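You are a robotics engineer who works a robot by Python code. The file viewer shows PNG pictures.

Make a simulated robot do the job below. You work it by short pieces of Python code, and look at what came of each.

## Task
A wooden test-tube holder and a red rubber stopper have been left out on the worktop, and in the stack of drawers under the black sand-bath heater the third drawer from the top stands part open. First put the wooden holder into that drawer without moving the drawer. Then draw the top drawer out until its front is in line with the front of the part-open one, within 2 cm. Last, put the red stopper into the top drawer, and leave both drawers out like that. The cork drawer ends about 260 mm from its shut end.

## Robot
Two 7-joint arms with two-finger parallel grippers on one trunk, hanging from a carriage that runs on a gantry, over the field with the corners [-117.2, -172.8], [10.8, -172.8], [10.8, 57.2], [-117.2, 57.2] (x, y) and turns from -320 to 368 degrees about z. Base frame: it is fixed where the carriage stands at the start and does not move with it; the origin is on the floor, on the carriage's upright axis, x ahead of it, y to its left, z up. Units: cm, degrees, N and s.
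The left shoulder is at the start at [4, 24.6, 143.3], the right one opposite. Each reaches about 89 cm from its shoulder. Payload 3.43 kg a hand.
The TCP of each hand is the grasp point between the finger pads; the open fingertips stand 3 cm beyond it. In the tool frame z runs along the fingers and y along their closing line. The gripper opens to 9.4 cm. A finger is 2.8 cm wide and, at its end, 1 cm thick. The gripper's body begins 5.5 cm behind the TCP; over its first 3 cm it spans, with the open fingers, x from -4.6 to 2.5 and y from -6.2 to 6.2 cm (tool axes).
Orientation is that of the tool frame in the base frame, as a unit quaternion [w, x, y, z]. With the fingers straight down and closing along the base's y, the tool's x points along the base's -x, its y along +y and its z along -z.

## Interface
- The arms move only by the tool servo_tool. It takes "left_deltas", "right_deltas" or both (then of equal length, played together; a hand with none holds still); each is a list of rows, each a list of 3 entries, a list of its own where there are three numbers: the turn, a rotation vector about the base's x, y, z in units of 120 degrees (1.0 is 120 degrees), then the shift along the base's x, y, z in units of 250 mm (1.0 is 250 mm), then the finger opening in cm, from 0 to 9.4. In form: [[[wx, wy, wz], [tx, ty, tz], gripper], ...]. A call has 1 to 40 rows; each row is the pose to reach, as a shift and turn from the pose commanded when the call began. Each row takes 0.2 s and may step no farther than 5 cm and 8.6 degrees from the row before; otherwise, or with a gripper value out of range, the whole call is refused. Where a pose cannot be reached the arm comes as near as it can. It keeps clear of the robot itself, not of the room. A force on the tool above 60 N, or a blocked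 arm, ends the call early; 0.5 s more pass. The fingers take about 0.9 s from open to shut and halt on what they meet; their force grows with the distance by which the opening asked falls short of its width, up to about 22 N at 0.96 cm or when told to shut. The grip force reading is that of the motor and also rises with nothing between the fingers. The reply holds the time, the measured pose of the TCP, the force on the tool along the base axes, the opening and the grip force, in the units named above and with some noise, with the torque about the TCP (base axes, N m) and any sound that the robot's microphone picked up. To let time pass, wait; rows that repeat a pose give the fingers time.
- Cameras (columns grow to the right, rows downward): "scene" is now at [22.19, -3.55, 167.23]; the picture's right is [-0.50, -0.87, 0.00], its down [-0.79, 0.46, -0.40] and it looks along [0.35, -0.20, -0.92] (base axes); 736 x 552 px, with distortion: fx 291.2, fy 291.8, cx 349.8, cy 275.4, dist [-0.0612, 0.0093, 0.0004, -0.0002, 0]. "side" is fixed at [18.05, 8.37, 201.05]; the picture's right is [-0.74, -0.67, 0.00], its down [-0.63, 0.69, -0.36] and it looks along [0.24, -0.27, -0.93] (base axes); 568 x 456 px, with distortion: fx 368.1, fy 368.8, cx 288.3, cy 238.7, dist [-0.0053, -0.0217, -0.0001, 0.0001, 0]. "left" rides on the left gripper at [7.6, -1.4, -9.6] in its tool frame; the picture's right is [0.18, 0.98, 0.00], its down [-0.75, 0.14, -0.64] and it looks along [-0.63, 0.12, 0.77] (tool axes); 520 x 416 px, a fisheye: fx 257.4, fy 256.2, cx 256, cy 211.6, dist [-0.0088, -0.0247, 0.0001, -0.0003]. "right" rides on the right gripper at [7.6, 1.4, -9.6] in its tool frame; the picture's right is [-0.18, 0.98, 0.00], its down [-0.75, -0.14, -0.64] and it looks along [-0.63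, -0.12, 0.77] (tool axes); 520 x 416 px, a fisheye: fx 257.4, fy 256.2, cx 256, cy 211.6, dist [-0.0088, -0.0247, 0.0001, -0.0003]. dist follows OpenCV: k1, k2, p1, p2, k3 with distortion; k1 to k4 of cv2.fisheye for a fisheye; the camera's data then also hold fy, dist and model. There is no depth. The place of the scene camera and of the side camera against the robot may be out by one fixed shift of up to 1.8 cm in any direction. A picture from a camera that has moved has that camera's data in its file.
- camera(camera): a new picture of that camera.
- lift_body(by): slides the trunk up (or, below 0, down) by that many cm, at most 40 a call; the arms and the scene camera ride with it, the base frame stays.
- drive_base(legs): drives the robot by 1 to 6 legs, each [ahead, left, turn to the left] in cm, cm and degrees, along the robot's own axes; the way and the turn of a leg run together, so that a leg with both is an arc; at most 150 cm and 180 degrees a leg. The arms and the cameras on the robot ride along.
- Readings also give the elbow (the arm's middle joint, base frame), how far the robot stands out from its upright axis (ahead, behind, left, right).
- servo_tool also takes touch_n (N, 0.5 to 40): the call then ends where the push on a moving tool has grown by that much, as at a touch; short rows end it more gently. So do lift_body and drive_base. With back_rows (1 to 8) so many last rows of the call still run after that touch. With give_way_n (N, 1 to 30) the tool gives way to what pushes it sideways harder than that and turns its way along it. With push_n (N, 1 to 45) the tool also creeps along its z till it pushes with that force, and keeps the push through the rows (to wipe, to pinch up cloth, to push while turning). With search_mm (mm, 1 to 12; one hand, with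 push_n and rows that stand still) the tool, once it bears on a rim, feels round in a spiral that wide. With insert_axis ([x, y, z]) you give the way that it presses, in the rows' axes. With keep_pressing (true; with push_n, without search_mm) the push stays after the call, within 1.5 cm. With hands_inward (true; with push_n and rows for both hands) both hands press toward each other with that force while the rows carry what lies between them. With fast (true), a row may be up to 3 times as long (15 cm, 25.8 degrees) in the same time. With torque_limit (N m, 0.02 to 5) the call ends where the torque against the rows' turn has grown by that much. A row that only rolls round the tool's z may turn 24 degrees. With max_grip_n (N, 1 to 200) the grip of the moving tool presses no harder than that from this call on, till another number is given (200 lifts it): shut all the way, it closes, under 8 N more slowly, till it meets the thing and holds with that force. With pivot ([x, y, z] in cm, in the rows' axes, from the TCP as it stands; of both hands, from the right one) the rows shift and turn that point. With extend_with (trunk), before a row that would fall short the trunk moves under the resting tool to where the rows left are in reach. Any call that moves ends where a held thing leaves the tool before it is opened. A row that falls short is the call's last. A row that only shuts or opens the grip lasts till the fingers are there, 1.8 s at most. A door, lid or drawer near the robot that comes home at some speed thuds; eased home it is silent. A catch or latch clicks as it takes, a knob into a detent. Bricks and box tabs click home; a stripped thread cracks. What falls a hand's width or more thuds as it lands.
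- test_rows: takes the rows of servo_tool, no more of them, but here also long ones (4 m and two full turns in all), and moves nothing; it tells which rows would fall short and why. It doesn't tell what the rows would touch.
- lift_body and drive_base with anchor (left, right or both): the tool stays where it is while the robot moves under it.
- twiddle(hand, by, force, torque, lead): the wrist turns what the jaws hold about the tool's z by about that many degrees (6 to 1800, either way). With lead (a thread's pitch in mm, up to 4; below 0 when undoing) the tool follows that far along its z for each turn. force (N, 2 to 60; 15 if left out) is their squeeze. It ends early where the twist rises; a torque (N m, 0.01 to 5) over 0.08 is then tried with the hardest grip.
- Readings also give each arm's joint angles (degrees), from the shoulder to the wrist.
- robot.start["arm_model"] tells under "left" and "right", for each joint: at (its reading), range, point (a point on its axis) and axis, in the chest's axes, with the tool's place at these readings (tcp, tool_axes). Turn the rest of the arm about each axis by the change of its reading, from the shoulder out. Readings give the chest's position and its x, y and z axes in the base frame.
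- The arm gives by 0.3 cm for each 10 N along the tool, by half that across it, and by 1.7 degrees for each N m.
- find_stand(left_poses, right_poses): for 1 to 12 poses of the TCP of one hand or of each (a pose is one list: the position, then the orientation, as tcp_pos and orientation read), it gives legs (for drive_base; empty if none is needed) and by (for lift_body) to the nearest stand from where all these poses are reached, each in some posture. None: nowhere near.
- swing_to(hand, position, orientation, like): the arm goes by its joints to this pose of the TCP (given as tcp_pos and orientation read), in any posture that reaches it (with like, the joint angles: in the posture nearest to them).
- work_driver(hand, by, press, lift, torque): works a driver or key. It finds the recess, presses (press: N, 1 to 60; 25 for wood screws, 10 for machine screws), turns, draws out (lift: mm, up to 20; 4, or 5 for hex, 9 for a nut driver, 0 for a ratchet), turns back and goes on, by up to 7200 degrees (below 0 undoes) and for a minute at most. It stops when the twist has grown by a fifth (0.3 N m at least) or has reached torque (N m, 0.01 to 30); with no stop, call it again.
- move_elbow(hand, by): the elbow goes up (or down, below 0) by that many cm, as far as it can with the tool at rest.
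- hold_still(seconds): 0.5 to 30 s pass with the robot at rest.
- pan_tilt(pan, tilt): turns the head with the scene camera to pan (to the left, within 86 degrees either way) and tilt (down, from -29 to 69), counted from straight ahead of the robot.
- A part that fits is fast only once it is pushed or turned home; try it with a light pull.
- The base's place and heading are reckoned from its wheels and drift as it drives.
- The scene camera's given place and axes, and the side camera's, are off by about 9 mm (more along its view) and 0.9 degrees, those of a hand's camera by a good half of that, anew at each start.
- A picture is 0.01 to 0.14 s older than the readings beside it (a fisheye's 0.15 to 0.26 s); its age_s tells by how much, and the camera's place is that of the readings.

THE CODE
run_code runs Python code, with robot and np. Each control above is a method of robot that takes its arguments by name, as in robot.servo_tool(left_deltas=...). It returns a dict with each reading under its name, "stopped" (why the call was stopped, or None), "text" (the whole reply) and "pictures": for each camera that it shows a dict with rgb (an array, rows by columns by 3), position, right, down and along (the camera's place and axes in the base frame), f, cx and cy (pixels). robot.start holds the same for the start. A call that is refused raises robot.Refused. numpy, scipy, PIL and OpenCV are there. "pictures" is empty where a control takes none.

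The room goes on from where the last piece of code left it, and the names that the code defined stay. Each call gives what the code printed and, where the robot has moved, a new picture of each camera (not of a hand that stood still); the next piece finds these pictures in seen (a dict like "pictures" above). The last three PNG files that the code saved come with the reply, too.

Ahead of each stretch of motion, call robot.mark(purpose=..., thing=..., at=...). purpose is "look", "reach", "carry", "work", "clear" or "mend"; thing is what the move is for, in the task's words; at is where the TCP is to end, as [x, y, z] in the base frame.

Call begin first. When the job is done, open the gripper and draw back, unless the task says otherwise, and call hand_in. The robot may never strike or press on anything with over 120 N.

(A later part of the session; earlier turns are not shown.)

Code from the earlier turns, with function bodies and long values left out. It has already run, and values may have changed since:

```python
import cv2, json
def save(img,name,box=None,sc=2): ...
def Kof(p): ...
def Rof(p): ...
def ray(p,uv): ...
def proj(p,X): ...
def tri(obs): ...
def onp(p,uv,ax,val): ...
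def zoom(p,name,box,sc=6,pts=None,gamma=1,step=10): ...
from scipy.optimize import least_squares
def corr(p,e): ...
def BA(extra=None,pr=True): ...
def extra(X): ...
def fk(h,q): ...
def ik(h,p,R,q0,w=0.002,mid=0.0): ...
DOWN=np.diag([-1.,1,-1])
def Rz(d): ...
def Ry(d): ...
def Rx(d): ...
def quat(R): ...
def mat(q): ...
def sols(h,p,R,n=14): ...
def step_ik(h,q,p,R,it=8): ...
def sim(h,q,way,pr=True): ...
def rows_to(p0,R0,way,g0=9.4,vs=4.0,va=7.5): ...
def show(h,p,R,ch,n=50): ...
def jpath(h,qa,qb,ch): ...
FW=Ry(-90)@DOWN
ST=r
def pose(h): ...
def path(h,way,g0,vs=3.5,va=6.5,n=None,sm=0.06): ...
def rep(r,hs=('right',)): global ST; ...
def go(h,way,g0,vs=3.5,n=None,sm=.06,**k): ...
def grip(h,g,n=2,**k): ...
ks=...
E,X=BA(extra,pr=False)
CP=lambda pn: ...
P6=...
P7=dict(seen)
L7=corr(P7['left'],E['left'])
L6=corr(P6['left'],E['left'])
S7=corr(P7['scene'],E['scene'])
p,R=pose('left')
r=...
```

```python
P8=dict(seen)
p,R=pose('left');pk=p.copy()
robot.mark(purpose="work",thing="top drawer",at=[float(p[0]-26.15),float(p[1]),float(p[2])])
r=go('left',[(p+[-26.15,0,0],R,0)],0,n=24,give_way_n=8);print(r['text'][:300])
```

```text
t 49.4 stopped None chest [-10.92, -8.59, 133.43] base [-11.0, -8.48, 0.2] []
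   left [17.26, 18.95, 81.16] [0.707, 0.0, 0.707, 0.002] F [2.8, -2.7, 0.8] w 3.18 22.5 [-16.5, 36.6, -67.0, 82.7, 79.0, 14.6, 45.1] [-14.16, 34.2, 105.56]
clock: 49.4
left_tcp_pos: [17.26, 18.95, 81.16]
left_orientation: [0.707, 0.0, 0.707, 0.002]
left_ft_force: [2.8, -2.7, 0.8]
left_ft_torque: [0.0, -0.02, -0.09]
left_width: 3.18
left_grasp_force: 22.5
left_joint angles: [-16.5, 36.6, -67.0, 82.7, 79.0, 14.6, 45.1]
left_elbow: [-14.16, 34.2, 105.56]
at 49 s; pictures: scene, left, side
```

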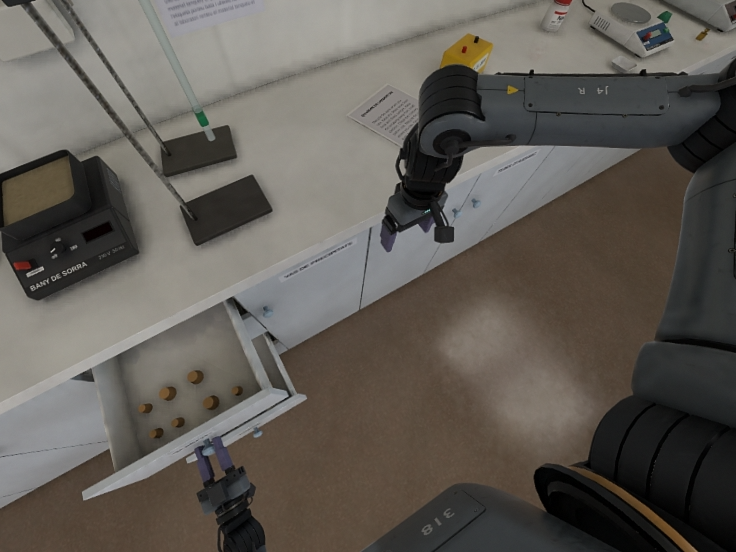

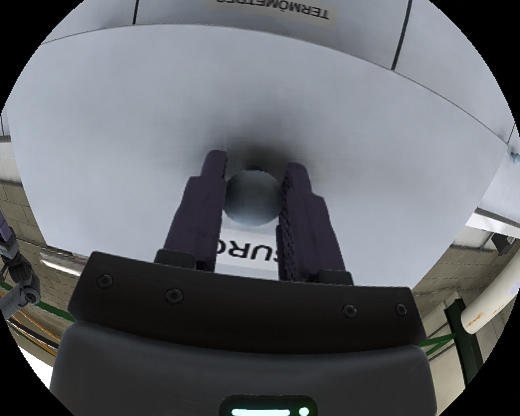

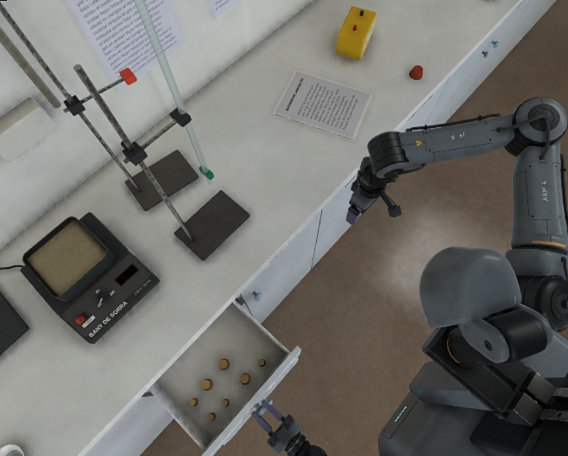

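```python
P9=dict(seen);S9=corr(P9['scene'],E['scene']);D9=corr(P9['side'],E['side'])
pts=[X['fr_r'],X['fr_l'],X['fr_r']+[0,0,40],X['fr_l']+[0,0,40],X['knob3'],X['knob3']+[0,0,40],X['wall_r']+[0,0,40],X['wall_l']+[0,0,40]]
zoom(S9,'a.png',(70,280,320,510),5,proj(S9,pts))
zoom(D9,'b.png',(140,280,320,456),6,proj(D9,pts))
print([onp(S9,uv,2,79.5).tolist() for uv in [(238,391),(211,402),(195,376),(167,393)]])
print('stop',X['stop'])
qR=np.array(ST['right_joint angles']);qL=np.array(ST['left_joint angles'])
sim('left',qL,[('off',[8,19,81.2],FW,[-11,-8.5,133.4]),('off',[3,19,81.2],FW,[-11,-8.5,133.4])])
for bx in (-11,-5,0):
  for by in (10,20):
    print(bx,by)
    sim('right',qR,[('pre',[53.5,-101,110],DOWN,[bx,-72,133.4]),('g',[53.5,-101,101.3],DOWN,[bx,-72,133.4]),('up',[50,-96,108],DOWN,[bx,-72,133.4]),('over',[35,10,105],DOWN,[-11,by,133.4]),('put',[35,10,80.5],DOWN,[-11,by,133.4])])
```

```text
[[27.31, 8.87, 79.5], [28.23, 15.81, 79.5], [36.19, 17.27, 79.5], [35.75, 25.02, 79.5]]
stop [  53.36729548 -100.93589617   98.75934465]
   l off [-28.  34. -64.  82.  84.  24.  47.] err 0.0 0.0 [[-20.0, 33.0, 107.0], [-18.0, 17.0, 83.0]]
   l off [-36.  31. -57.  80.  84.  32.  49.] err 0.0 0.0 [[-24.0, 31.0, 108.0], [-23.0, 16.0, 84.0]]
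-11 10
   r pre [ 106.   21. -125.   53.  -75.   30.  121.] err 0.0 0.0 [[25.0, -106.0, 141.0], [51.0, -98.0, 136.0]]
   r g [  97.   20. -126.   50.  -68.   26.  123.] err 0.0 0.0 [[26.0, -106.0, 136.0], [52.0, -98.0, 127.0]]
   r up [ 105.   25. -119.   68.  -74.   21.  133.] err 0.0 0.0 [[24.0, -108.0, 140.0], [48.0, -94.0, 134.0]]
   r over [  96.    9. -101.   91.  -80.    6.  172.] err 0.0 0.0 [[27.0, -17.0, 136.0], [34.0, 10.0, 132.0]]
   r put [  73.    0. -117.   66.  -59.   -5.  158.] err 0.0 0.0 [[25.0, -12.0, 122.0], [36.0, 10.0, 107.0]]
-11 20
   r pre [ 106.   21. -125.   53.  -75.   30.  121.] err 0.0 0.0 [[25.0, -106.0, 141.0], [51.0, -98.0, 136.0]]
   r g [  97.   20. -126.   50.  -68.   26.  123.] err 0.0 0.0 [[26.0, -106.0, 136.0], [52.0, -98.0, 127.0]]
   r up [ 105.   25. -119.   68.  -74.   21.  133.] err 0.0 0.0 [[24.0, -108.0, 140.0], [48.0, -94.0, 134.0]]
   r over [ 102.   24. -109.  104.  -74.    8.  169.] err 0.0 0.0 [[25.0, -16.0, 139.0], [34.0, 10.0, 132.0]]
   r put [  77.   14. -122.   79.  -53.   -6.  156.] err 0.0 0.0 [[25.0, -11.0, 124.0], [36.0, 10.0, 107.0]]
-5 10
   r pre [ 110.   33. -121.   77.  -75.   21.  132.] err 0.0 0.0 [[28.0, -113.0, 142.0], [52.0, -99.0, 136.0]]
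   r g [ 101.   32. -122.   74.  -67.   16.  132.] err 0.0 0.0 [[29.0, -113.0, 138.0], [52.0, -99.0, 128.0]]
   r up [ 108.   34. -117.   88.  -74.   16.  142.] err 0.0 0.0 [[28.0, -113.0, 141.0], [48.0, -95.0, 135.0]]
   r over [  96.    9. -101.   91.  -80.    6.  172.] err 0.0 0.0 [[27.0, -17.0, 136.0], [34.0, 10.0, 132.0]]
   r put [  73.    0. -117.   66.  -59.   -5.  158.] err 0.0 0.0 [[25.0, -12.0, 122.0], [36.0, 10.0, 107.0]]
-5 20
   r pre [ 110.   33. -121.   77.  -75.   21.  132.] err 0.0 0.0 [[28.0, -113.0, 142.0], [52.0, -99.0, 136.0]]
   r g [ 101.   32. -122.   74.  -67.   16.  132.] err 0.0 0.0 [[29.0, -113.0, 138.0], [52.0, -99.0, 128.0]]
   r up [ 108.   34. -117.   88.  -74.   16.  142.] err 0.0 0.0 [[28.0, -113.0, 141.0], [48.0, -95.0, 135.0]]
   r over [ 103.   24. -110.  104.  -73.    8.  169.] err 0.0 0.0 [[25.0, -16.0, 140.0], [34.0, 10.0, 132.0]]
   r put [  78.   14. -123.   79.  -52.   -5.  157.] err 0.0 0.0 [[25.0, -10.0, 125.0], [36.0, 10.0, 107.0]]
0 10
   r pre [ 112.   41. -119.   91.  -76.   16.  138.] err 0.0 0.0 [[30.0, -117.0, 142.0], [52.0, -100.0, 137.0]]
   r g [ 103.   40. -122.   89.  -67.   11.  139.] err 0.0 0.0 [[31.0, -116.0, 138.0], [52.0, -100.0, 128.0]]
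   r up [ 110.   40. -116.  101.  -74.   12.  149.] err 0.0 0.0 [[31.0, -116.0, 142.0], [49.0, -95.0, 135.0]]
   r over [ 95.   9. -99.  91. -81.   5. 172.] err 0.0 0.0 [[27.0, -17.0, 136.0], [34.0, 10.0, 132.0]]
   r put [  72.    1. -115.   66.  -60.   -6.  157.] err 0.0 0.0 [[25.0, -12.0, 122.0], [36.0, 10.0, 107.0]]
0 20
   r pre [ 112.   41. -119.   91.  -76.   16.  138.] err 0.0 0.0 [[30.0, -117.0, 142.0], [52.0, -100.0, 137.0]]
   r g [ 103.   40. -122.   89.  -67.   11.  139.] err 0.0 0.0 [[31.0, -116.0, 138.0], [52.0, -100.0, 128.0]]
   r up [ 110.   40. -116.  101.  -74.   12.  149.] err 0.0 0.0 [[31.0, -116.0, 142.0], [49.0, -95.0, 135.0]]
   r over [ 104.   23. -111.  104.  -72.    9.  169.] err 0.0 0.0 [[25.0, -15.0, 140.0], [34.0, 10.0, 132.0]]
   r put [  78.   14. -124.   79.  -52.   -5.  157.] err 0.0 0.0 [[25.0, -10.0, 125.0], [36.0, 10.0, 107.0]]
at 49 s; pictures: a.png, b.png
```

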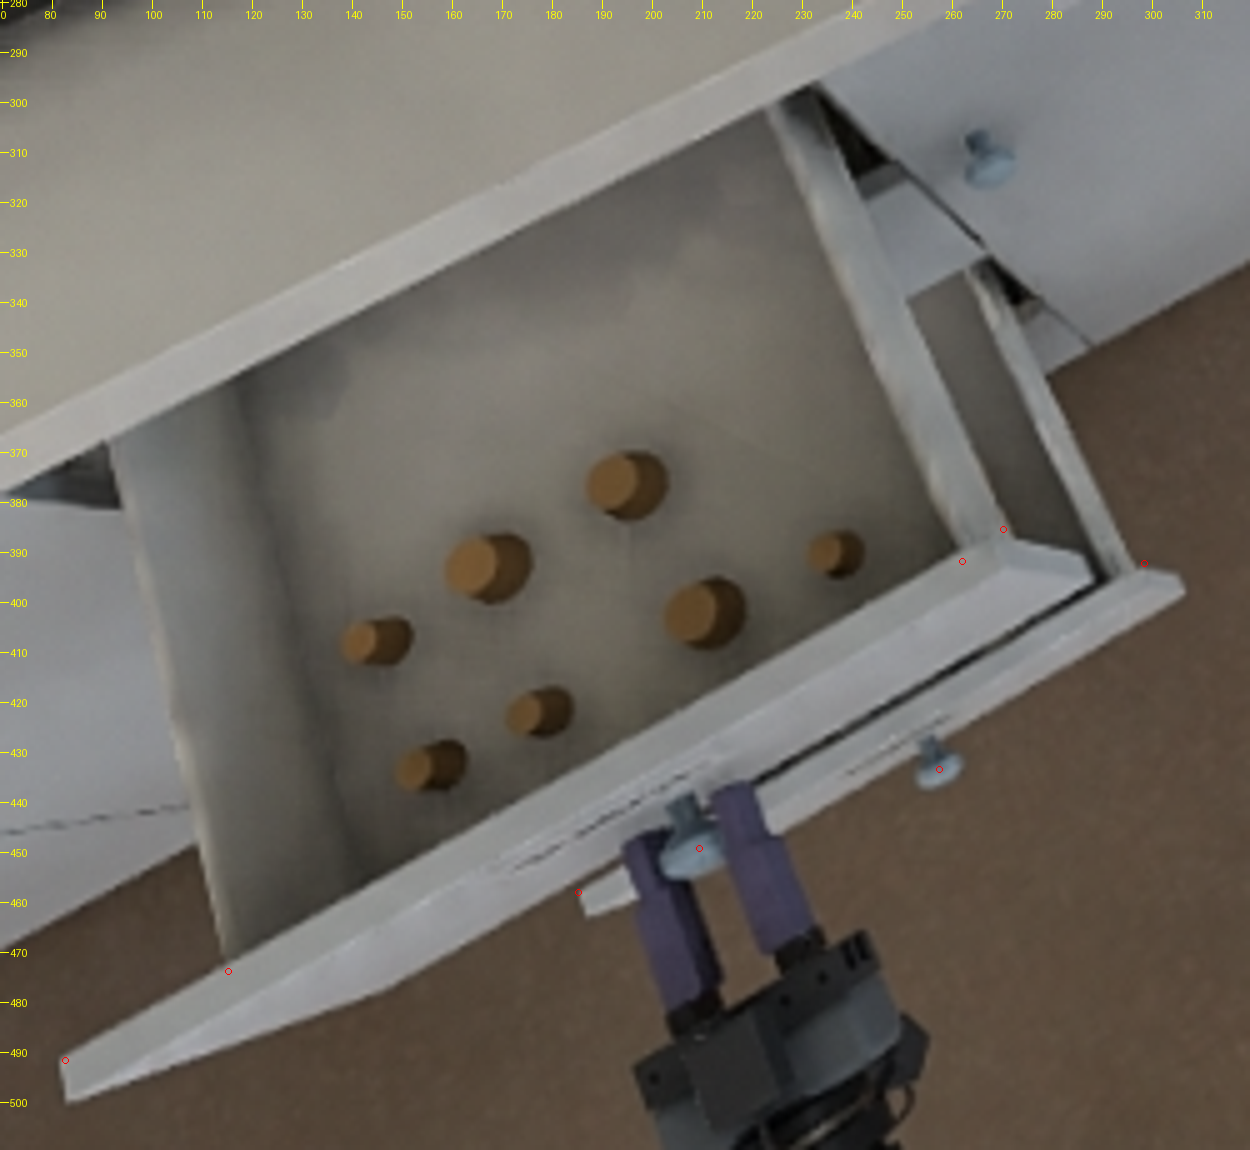

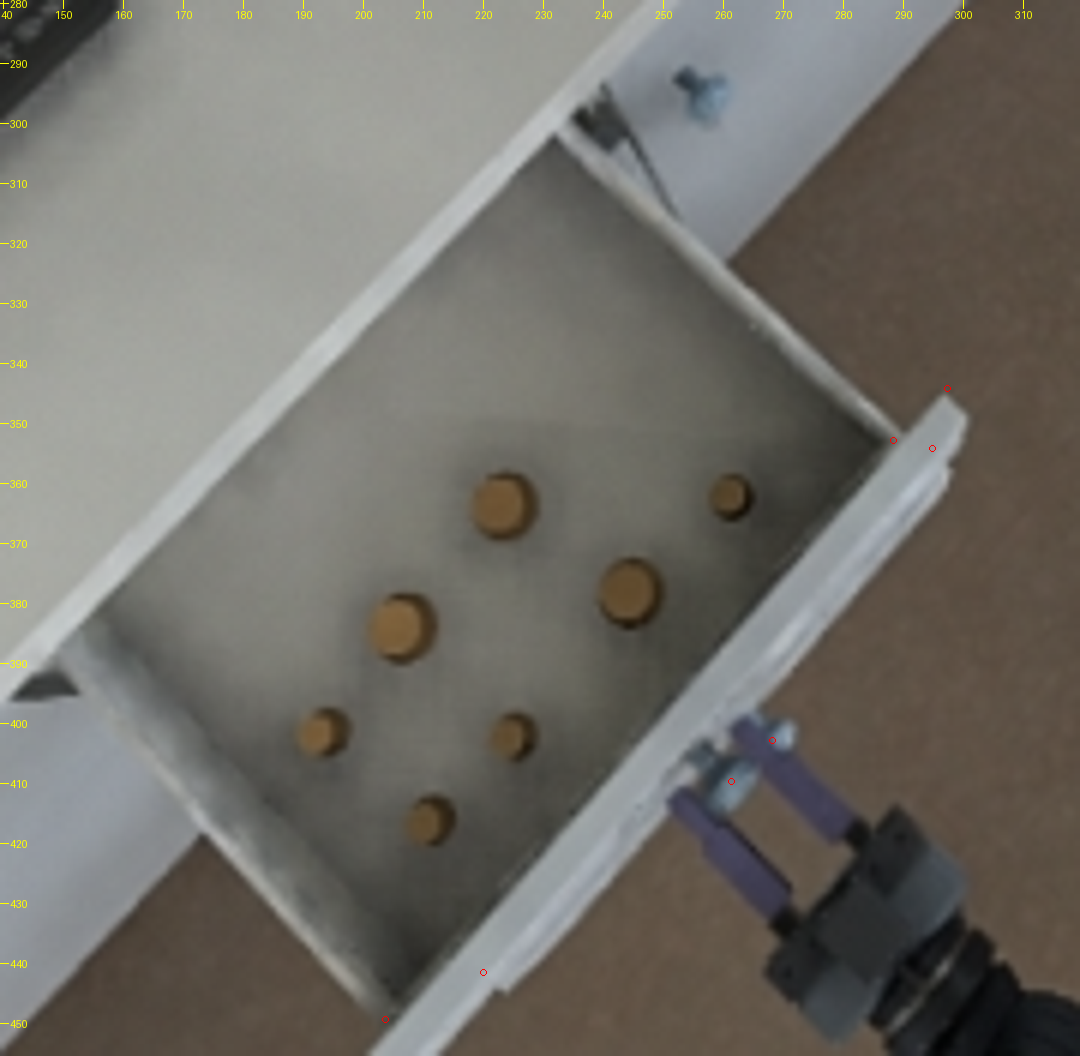

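```python
robot.mark(purpose="clear",thing="top drawer",at=[7,19,81.2])
r=grip('left',6,2)
r=go('left',[([7,19,81.2],FW,6)],6,vs=2.5)
robot.mark(purpose="reach",thing="red rubber stopper",at=[53.4,-100.9,101.5])
if r['stopped'] is None:
    r=robot.drive_base(legs=[[3,-59,0]]);rep(r,('left','right'))
    P10={c:robot.camera(camera=c)['pictures'][c] for c in ('right',)}
if r['stopped'] is None:
    r=go('right',[([52,-100.9,108],DOWN,8.5)],8.5,vs=3.5)
```

```text
t 50.4 stopped None chest [-10.96, -8.55, 133.43] base [-11.0, -8.48, 0.2] []
   left [17.0, 19.07, 81.13] [0.707, 0.0, 0.707, 0.001] F [0.7, 0.2, -0.3] w 6.01 0.2 [-16.6, 36.7, -67.1, 82.6, 79.1, 14.6, 45.2] [-14.16, 34.2, 105.56]
t 52.3 stopped None chest [-10.95, -8.56, 133.43] base [-11.0, -8.48, 0.2] []
   left [7.08, 18.85, 81.2] [0.707, 0.0, 0.707, 0.001] F [-0.2, 1.0, -0.6] w 6.01 0.1 [-38.4, 29.3, -46.5, 84.7, 71.2, 34.5, 41.6] [-24.08, 30.81, 108.06]
t 55.7 stopped None chest [-7.95, -66.34, 133.47] base [-7.54, -66.79, 0.1] []
   left [9.95, -38.7, 81.23] [0.707, -0.001, 0.707, 0.002] F [0.8, 0.2, -0.2] w 6.01 0.1 [-38.4, 29.4, -46.5, 84.7, 71.2, 34.5, 41.6] [-21.59, -26.92, 108.26]
   right [36.26, -97.74, 108.07] [0.001, 0.003, 1.0, 0.001] F [0.0, -0.2, 0.4] w 8.49 0.0 [115.0, 56.0, -119.9, 113.8, -76.4, 8.9, 145.7] [16.15, -117.68, 141.1]
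t 57.6 stopped None chest [-7.84, -66.26, 133.38] base [-7.54, -66.84, 0.1] []
   right [51.94, -100.99, 108.26] [-0.001, -0.002, 1.0, 0.001] F [-0.9, 0.7, 0.3] w 8.49 0.1 [107.9, 35.7, -122.9, 69.7, -73.9, 21.3, 122.7] [24.48, -108.54, 140.8]
at 58 s; pictures: scene, right, left, side
```

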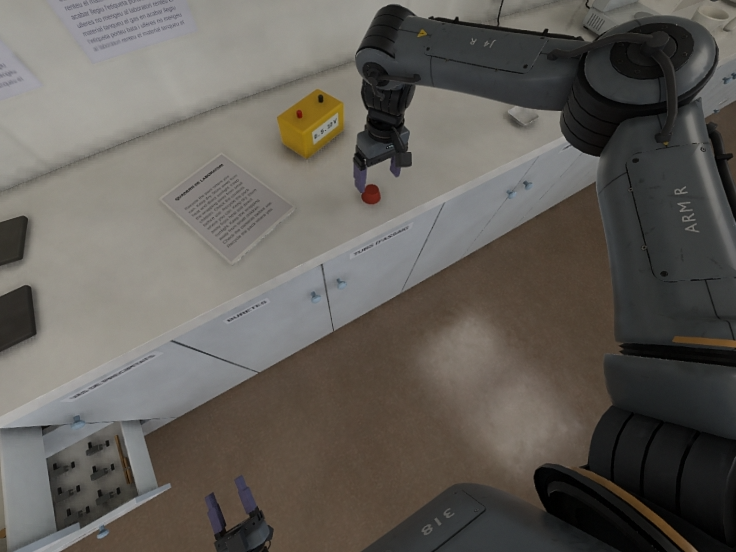

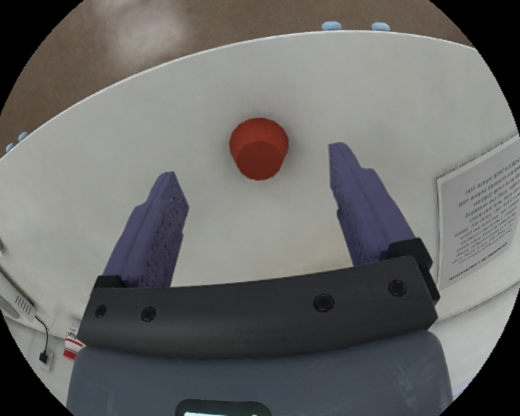

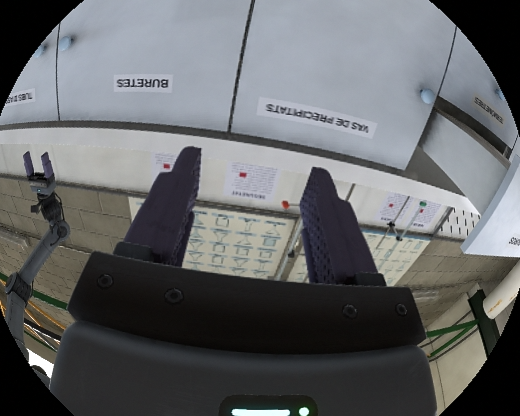

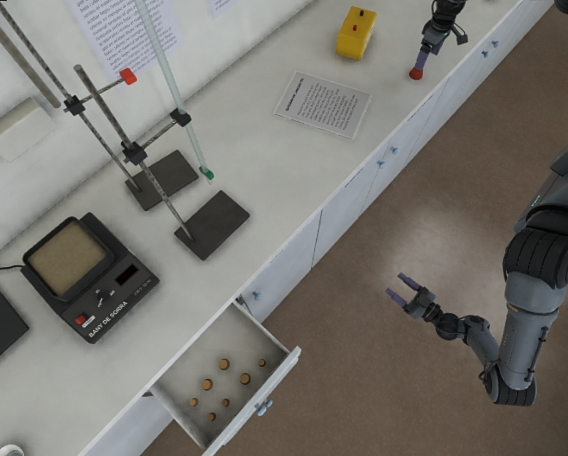

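```python
P11=dict(seen);views=[corr(P11['right'],E['right']),corr(P11['scene'],E['scene'])]
def outline(p,c):
    a=p['rgb'].astype(float);m=((a[...,0]>1.5*a[...,1])&(a[...,0]>40)).astype(np.uint8)
    n,lab,st,cen=cv2.connectedComponentsWithStats(m);i=1+np.argmin(np.linalg.norm(cen[1:]-c,axis=1))
    return np.argwhere(lab==i)[:,::-1].astype(float)
ang=np.linspace(0,2*np.pi,36,endpoint=False);dirs=np.c_[np.cos(ang),np.sin(ang)]
sup=[(outline(v,c)@dirs.T).max(0)+.3 for v,c in zip(views,[(259,148),(371,194)])]
def fc(x):
    pts=np.r_[np.c_[x[:2]+x[3]*dirs,np.full(36,x[2])],np.c_[x[:2]+x[4]*dirs,np.full(36,x[2]+x[5])]]
    return np.r_[np.concatenate([(proj(v,pts)@dirs.T).max(0)-s_ for v,s_ in zip(views,sup)]),(x[2]-98)*10]
o=least_squares(fc,[53,-101,98,2.4,1.7,3.3]);print(o.x.round(2),np.abs(o.fun).mean());SX=o.x
zoom(views[0],'a.png',(200,100,320,200),7);save(P10['right']['rgb'],'b.png',None,1.5)
```

```text
[  53.33 -100.55   97.93    2.44    1.7     2.7 ] 0.22645036843332725
at 58 s; pictures: a.png, b.png
```

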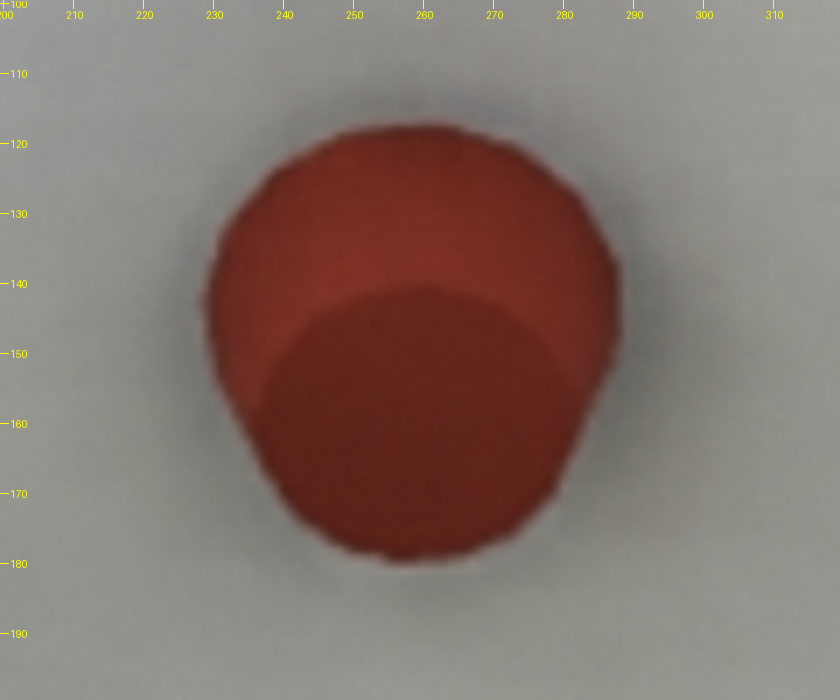

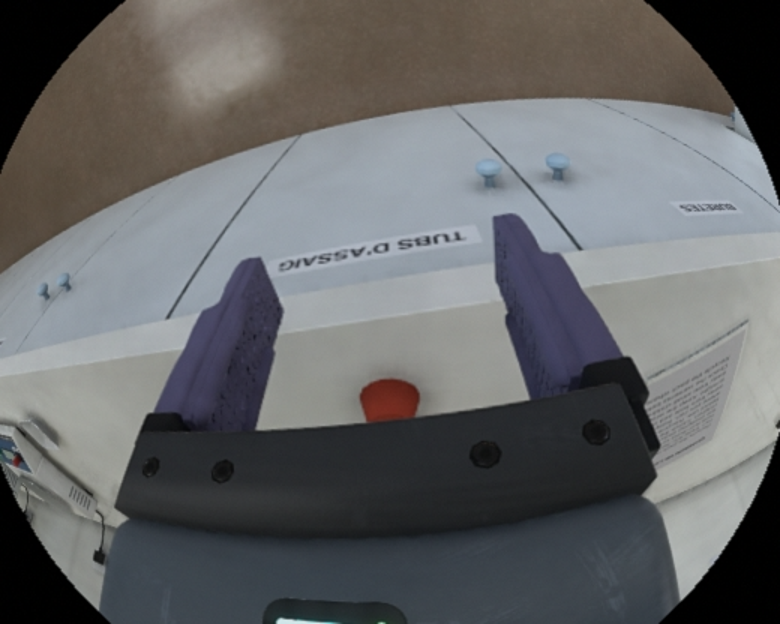

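```python
robot.mark(purpose="reach",thing="red rubber stopper",at=[53.3,-100.6,101.2])
# rows count from the commanded pose
ST=dict(ST);ST['right_tcp_pos']=[52,-100.9,108.05];ST['right_orientation']=[0,0,1,0]
r=go('right',[([53.3,-100.6,105],DOWN,8),([53.3,-100.6,101.2],DOWN,7.2)],8.5,vs=1.4)
if r['stopped'] is None and abs(r['right_ft_force'][2])<4:
    r=grip('right',0,3)
```

```text
t 59.6 stopped None chest [-7.83, -66.26, 133.37] base [-7.54, -66.84, 0.1] []
   right [53.26, -100.72, 101.29] [0.0, -0.002, 1.0, -0.001] F [-0.8, -0.5, 0.6] w 7.3 0.0 [100.3, 32.1, -125.3, 63.3, -66.7, 20.8, 122.7] [26.12, -106.76, 136.92]
t 60.9 stopped None chest [-7.83, -66.25, 133.37] base [-7.54, -66.84, 0.1] []
   right [53.26, -100.72, 101.28] [0.0, -0.002, 1.0, -0.001] F [0.0, 0.2, -1.0] w 4.64 21.7 [100.3, 32.1, -125.2, 63.3, -66.7, 20.7, 122.7] [26.12, -106.76, 136.92]
at 61 s; pictures: scene, right, left, side
```

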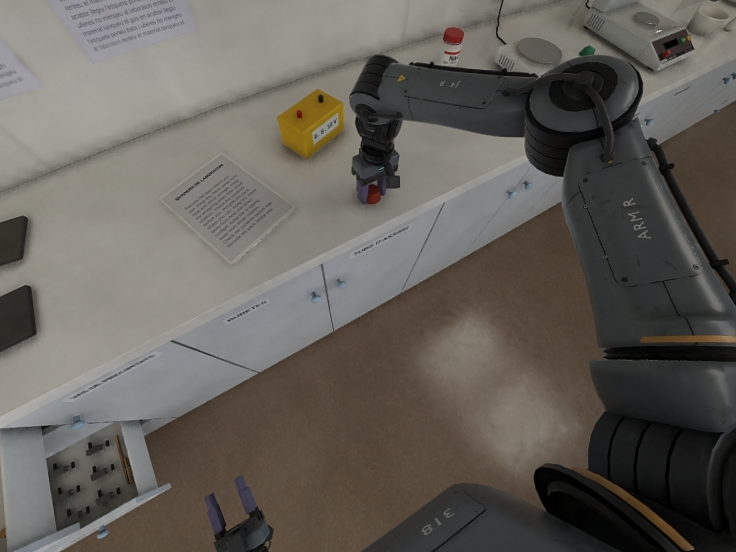

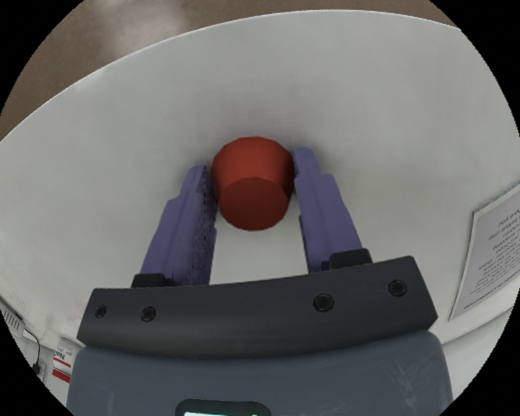

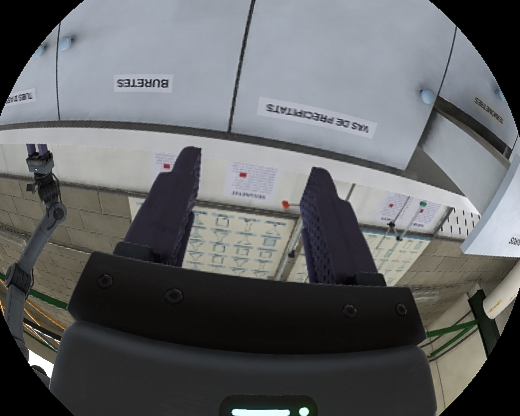

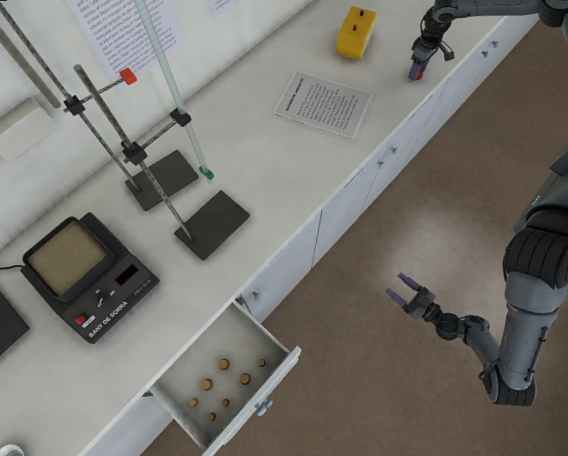

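```python
robot.mark(purpose="carry",thing="red rubber stopper",at=[35.5,9.6,80.6])
r=go('right',[([53.2,-100.4,106],DOWN,0),([40,-81,106],DOWN,0)],0,vs=2.6)
if r['stopped'] is None and r['right_width']>4.55:
    r=robot.drive_base(legs=[[-4.5,90,0]]);rep(r,('left','right'))
```

```text
t 64.3 stopped None chest [-7.86, -66.22, 133.29] base [-7.54, -66.84, 0.1] []
   right [40.01, -81.01, 106.06] [-0.001, 0.003, 1.0, -0.001] F [-0.6, -0.7, -0.3] w 4.64 22.2 [104.9, 29.7, -111.5, 103.0, -73.6, 9.6, 162.6] [26.39, -104.95, 140.38]
t 69.4 stopped None chest [-12.37, 25.65, 133.41] base [-12.26, 25.83, 0.1] []
   left [5.47, 53.09, 81.24] [0.707, 0.0, 0.707, 0.001] F [0.6, 0.0, 1.2] w 6.01 0.1 [-38.5, 29.5, -46.6, 85.0, 71.2, 34.4, 41.5] [-25.89, 64.88, 107.99]
   right [35.22, 10.83, 106.08] [-0.002, 0.003, 1.0, 0.001] F [-0.7, -0.2, -0.9] w 4.64 21.3 [104.9, 29.8, -111.5, 103.0, -73.5, 9.6, 162.6] [21.74, -13.16, 140.27]
at 69 s; pictures: scene, right, left, side
```

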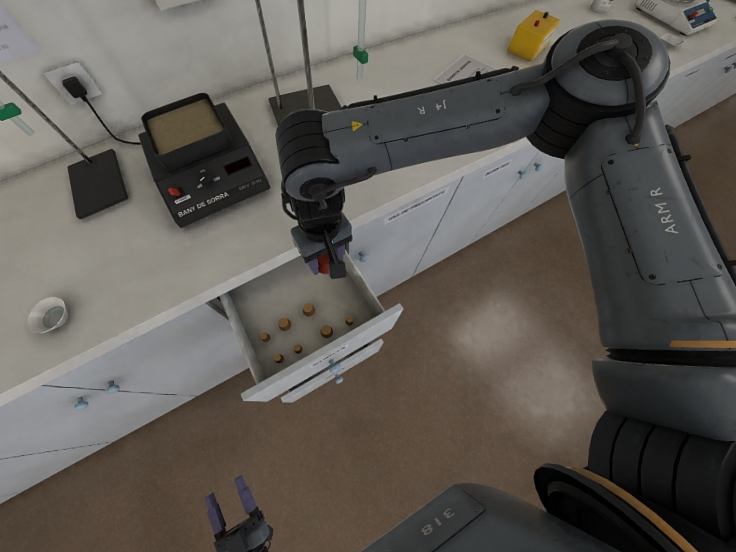

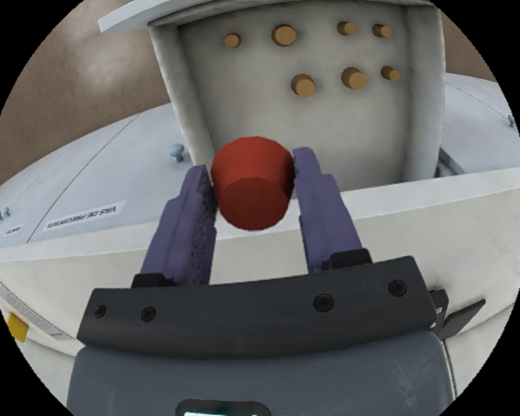

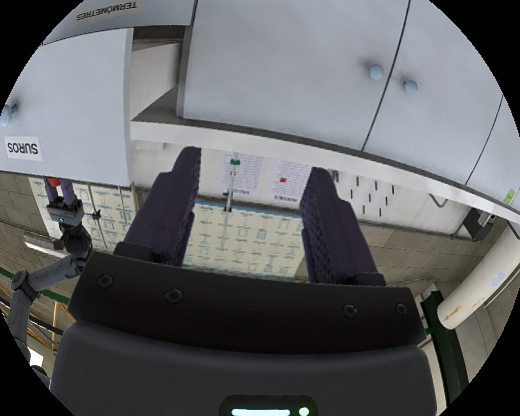

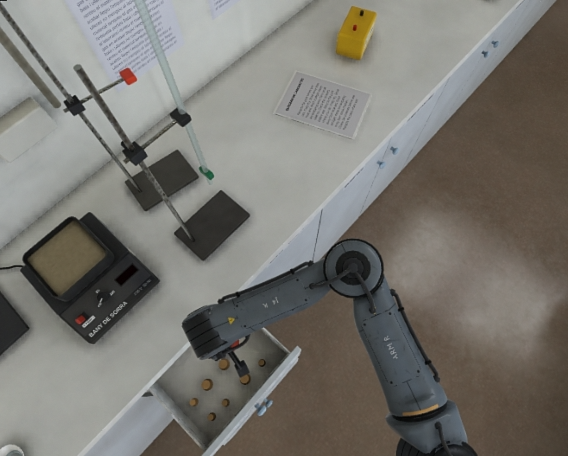

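```python
P12=dict(seen);R12=corr(P12['right'],E['right']);S12=corr(P12['scene'],E['scene'])
pts=[X['fr_r']+[.2,0,40],X['wall_r']+[.2,0,40],X['knobdoor'],[35.5,9.5,77.4],[27.31,8.87,79.5],[28.23,15.81,79.5],[36.19,17.27,79.5],[35.75,25.02,79.5],[44.9,20,98],[44.9,0,98]]
zoom(R12,'a.png',(90,0,420,250),4,proj(R12,pts))
zoom(S12,'b.png',(210,230,420,415),5,proj(S12,pts))
print(tri([(R12,(303.3,84.5)),(S12,(308.5,309.8))]),tri([(R12,(232.5,40)),(S12,(349.3,320.5))]),tri([(R12,(284.5,35.5)),(S12,(326.8,331))]))
print(onp(R12,(100.5,30.5),2,92),onp(R12,(150,27),2,86.7),onp(R12,(186,145),2,86.7),onp(R12,(290.5,85),2,77.5))
```

```text
(array([36.37, 17.94, 77.9 ]), [0.1, 0.1]) (array([27.97,  9.37, 77.22]), [0.04, 0.04]) (array([28.56, 16.43, 77.53]), [0.2, 0.2])
[22.04 -1.14 92.  ] [23.41  1.92 86.7 ] [39.07  1.6  86.7 ] [36.36 16.16 77.5 ]
at 69 s; pictures: a.png, b.png
```

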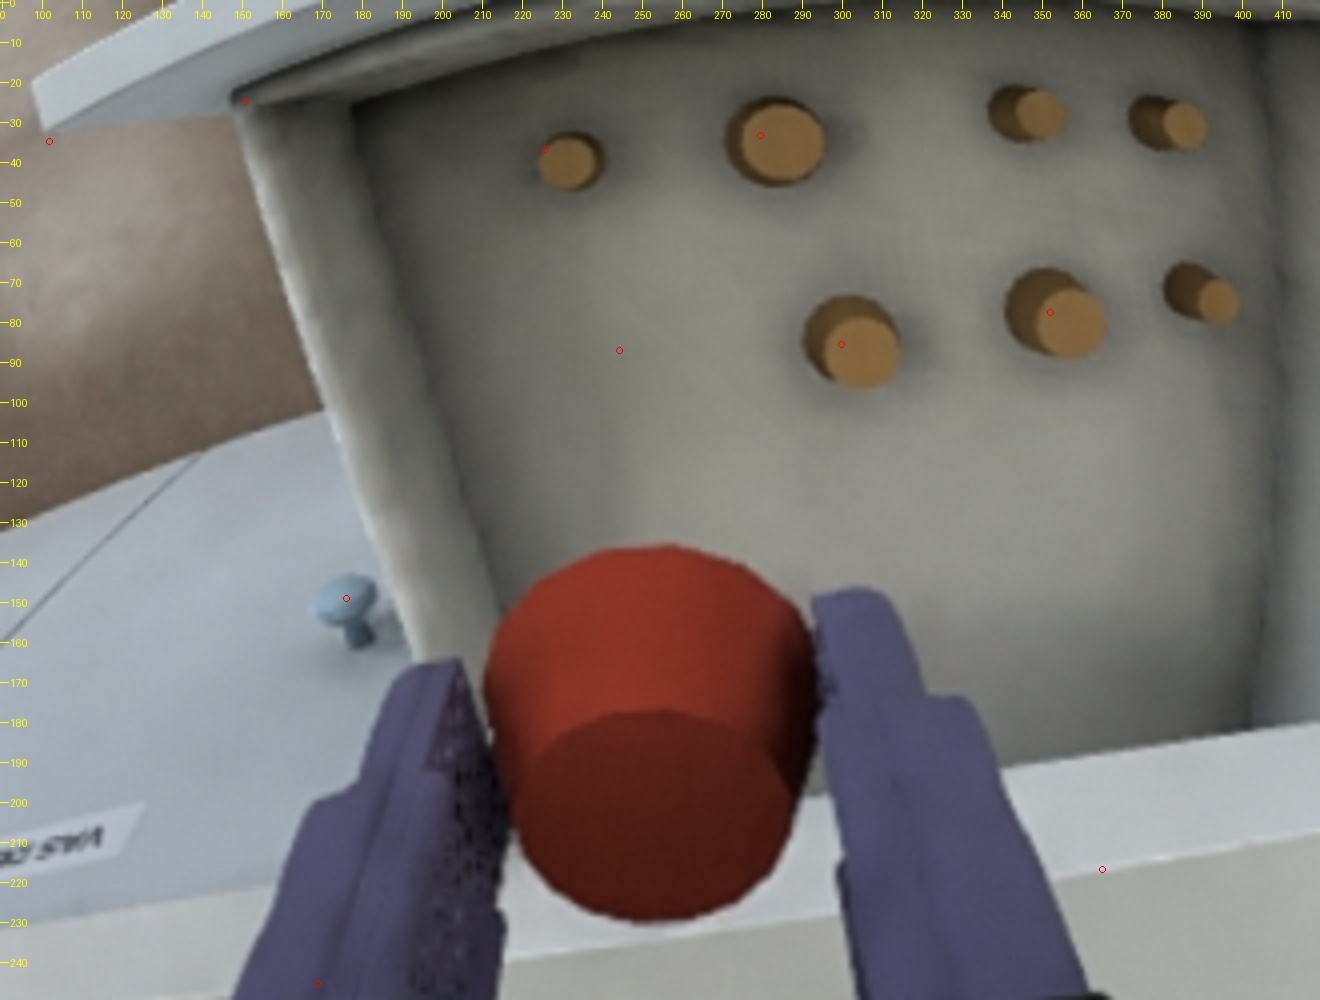

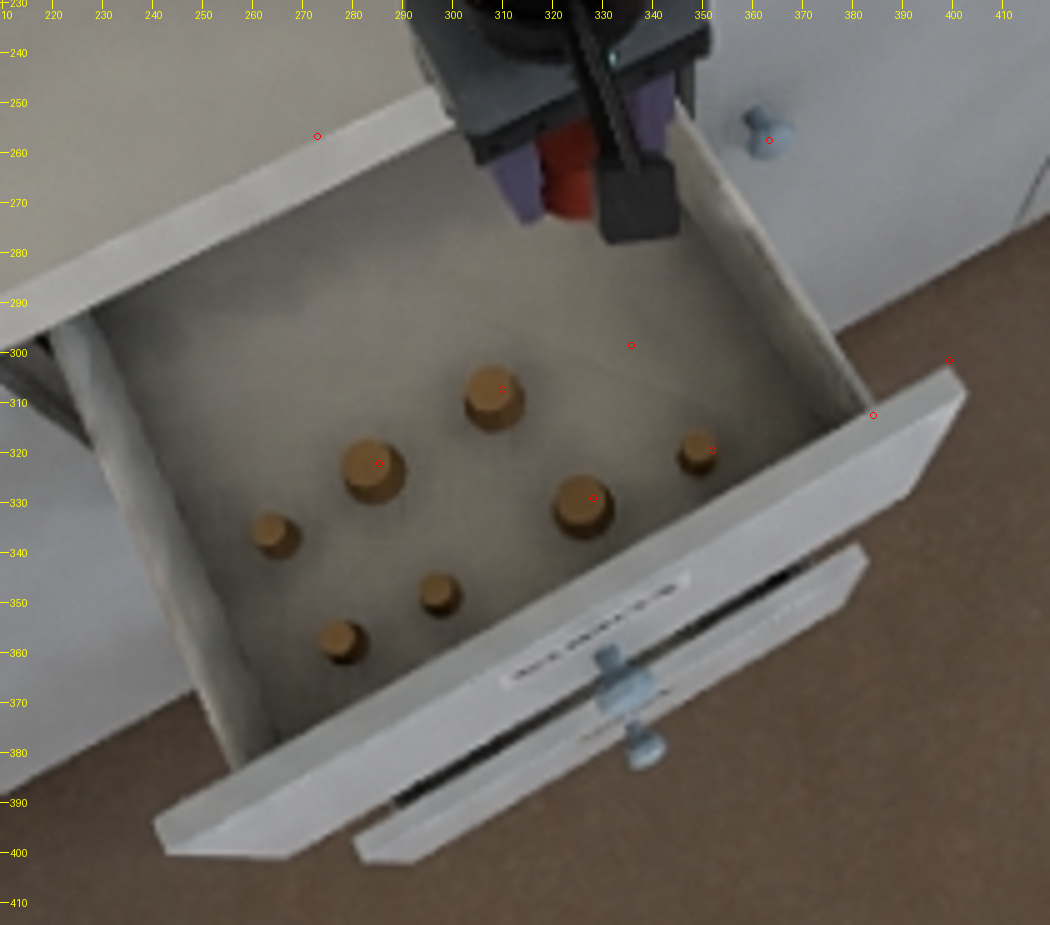

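```python
robot.mark(purpose="carry",thing="red rubber stopper",at=[35.4,9.9,80.4])
w=[([35.3,9.9,97],DOWN,0),([35.4,9.9,81.9],DOWN,0)]
t=robot.test_rows(right_deltas=path('right',w+[([35.4,9.9,78.8],DOWN,0)],0,vs=2.4))['text'];print(t)
if 'short' not in t:
    r=go('right',w,0,vs=2.3)
    if r['stopped'] is None and np.linalg.norm(r['right_ft_force'])<3:
        p,R=pose('right')
        r=go('right',[([p[0],p[1],78.8],R,0)],0,n=12,touch_n=2.0)
```

```text
every row is in reach
t 72.9 stopped None chest [-12.36, 25.66, 133.42] base [-12.26, 25.85, 0.1] []
   right [35.49, 9.94, 81.69] [0.001, -0.001, 1.0, -0.001] F [-0.2, 0.0, -1.0] w 4.64 21.8 [77.4, 22.7, -118.4, 80.1, -55.5, -6.3, 148.4] [22.48, -9.61, 125.07]
t 74.8 stopped stopped in row 7 (right hand): the force on the tool changed by as much as was asked; the commanded pose now lies on the row's line, as far along as the tool got chest [-12.36, 25.65, 133.46] base [-12.26, 25.85, 0.1] []
   right [35.56, 9.77, 80.66] [0.002, 0.0, 1.0, -0.001] F [0.3, 0.1, 0.5] w 4.64 21.7 [74.5, 22.8, -115.8, 77.7, -56.2, -7.8, 145.9] [22.39, -9.61, 123.27]
at 75 s; pictures: scene, right, left, side
```

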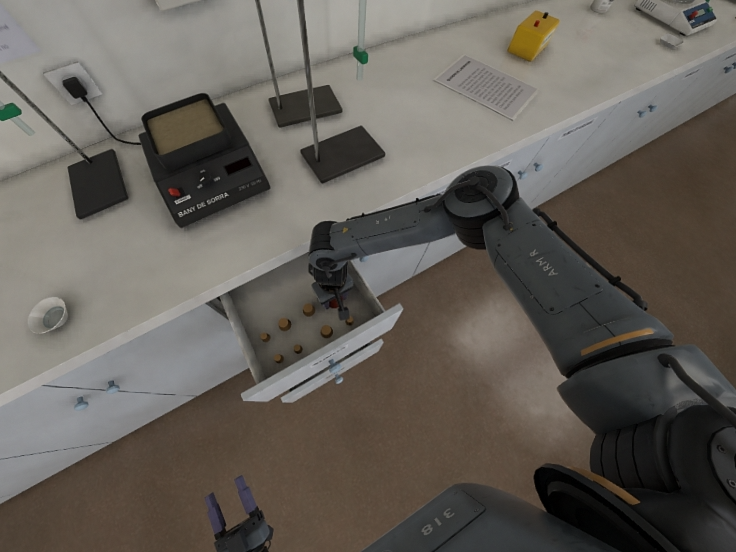

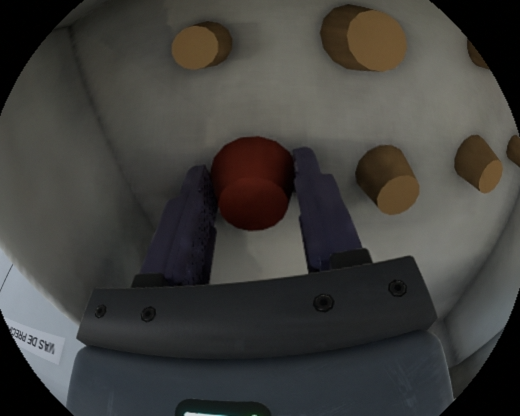

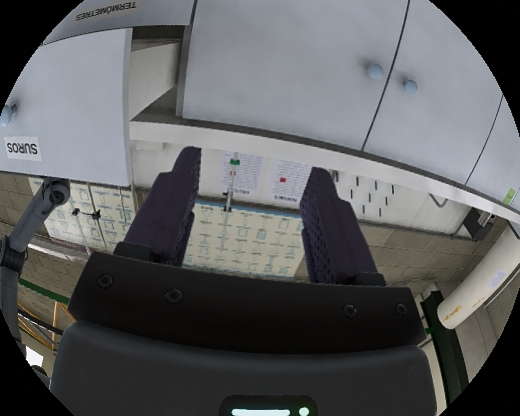

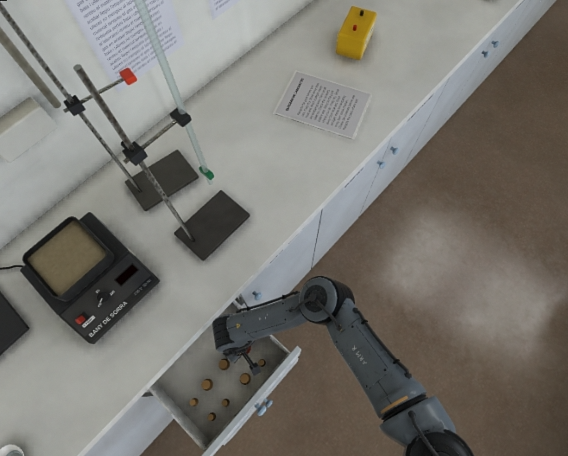

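```python
robot.mark(purpose="clear",thing="red rubber stopper",at=[32,-5,110])
r=grip('right',6.2,2)
p,R=pose('right')
w=[([p[0],p[1],90],DOWN,6.2),([p[0],p[1],99],DOWN,7.5),([32,-5,110],DOWN,9.4)]
t=robot.test_rows(right_deltas=path('right',w,6.2))['text'];print(t)
if 'short' not in t: r=go('right',w,6.2)
```

```text
t 76.0 stopped None chest [-12.4, 25.68, 133.48] base [-12.26, 25.85, 0.1] []
   right [35.52, 9.8, 80.66] [0.002, 0.0, 1.0, -0.001] F [0.4, -0.4, 2.0] w 6.24 0.0 [74.5, 22.8, -115.7, 77.8, -56.2, -7.9, 145.9] [22.39, -9.61, 123.27]
every row is in reach
t 79.3 stopped None chest [-12.36, 25.56, 133.32] base [-12.26, 25.86, 0.1] []
   right [32.11, -4.83, 109.91] [0.0, -0.001, 1.0, 0.001] F [-0.8, -0.1, -0.8] w 9.32 0.1 [118.6, 53.4, -121.3, 113.6, -76.1, 12.1, 146.9] [11.72, -24.66, 142.68]
at 79 s; pictures: scene, right, left, side
```

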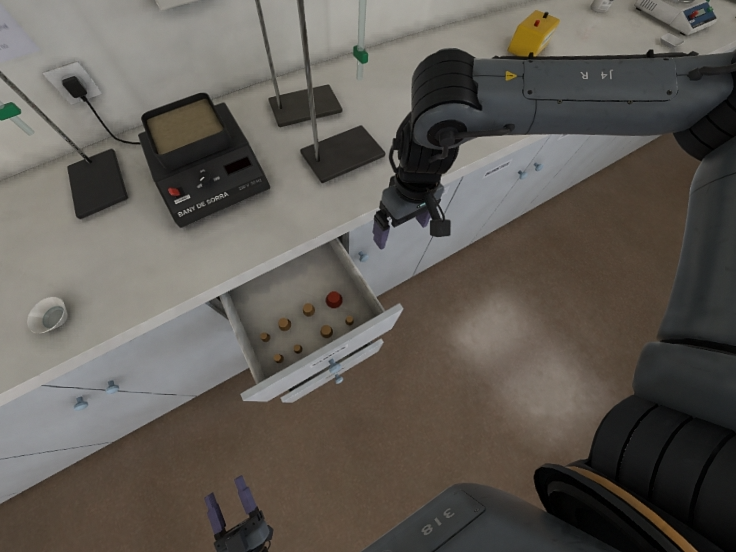

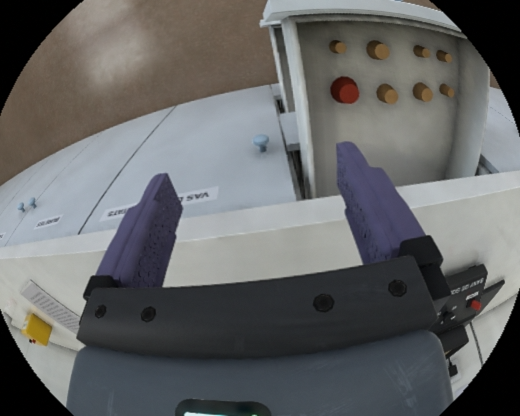

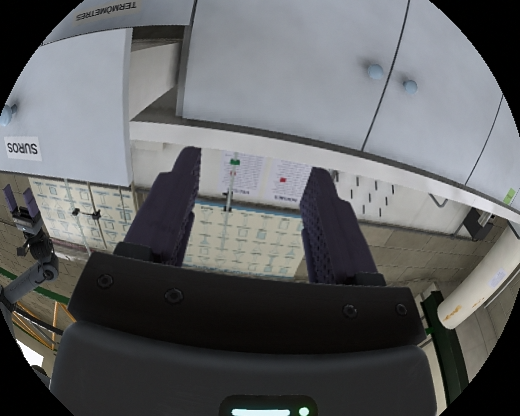

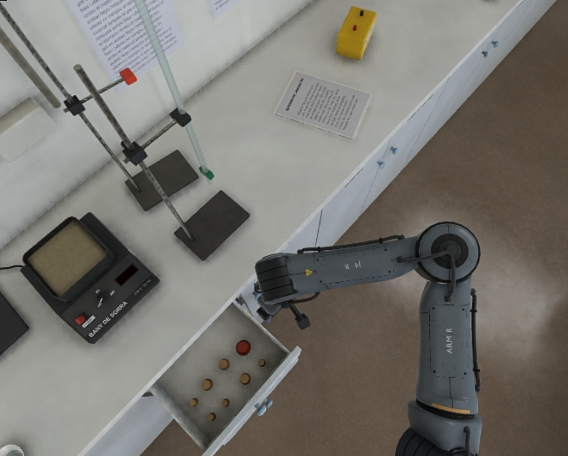

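```python
De=corr(seen['side'],E['side']);Se=corr(seen['scene'],E['scene'])
pts=[X['knob3'],X['knob3']+[0,0,40],X['fr_r']+[0,0,40]]
zoom(De,'a.png',(200,335,315,456),8,proj(De,pts))
print('fronts x',onp(Se,(402.8,308.3),2,92),onp(Se,(383,342),2,52),onp(Se,(242.7,400.3),2,92),onp(Se,(282,401.7),2,52))
```

```text
fronts x [20.84 -0.88 92.  ] [20.67 -0.89 52.  ] [20.94 39.37 92.  ] [20.79 39.24 52.  ]
at 79 s; pictures: a.png
```

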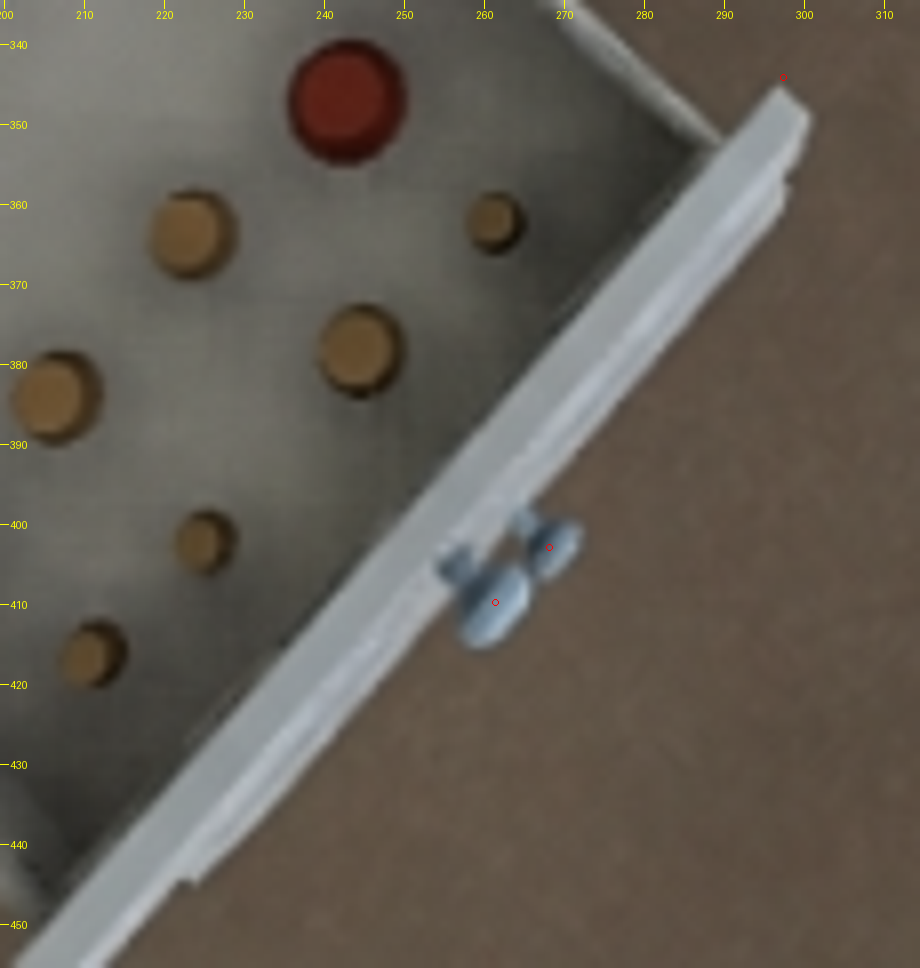

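Request:
hand_in()

```text
Handed in.
```

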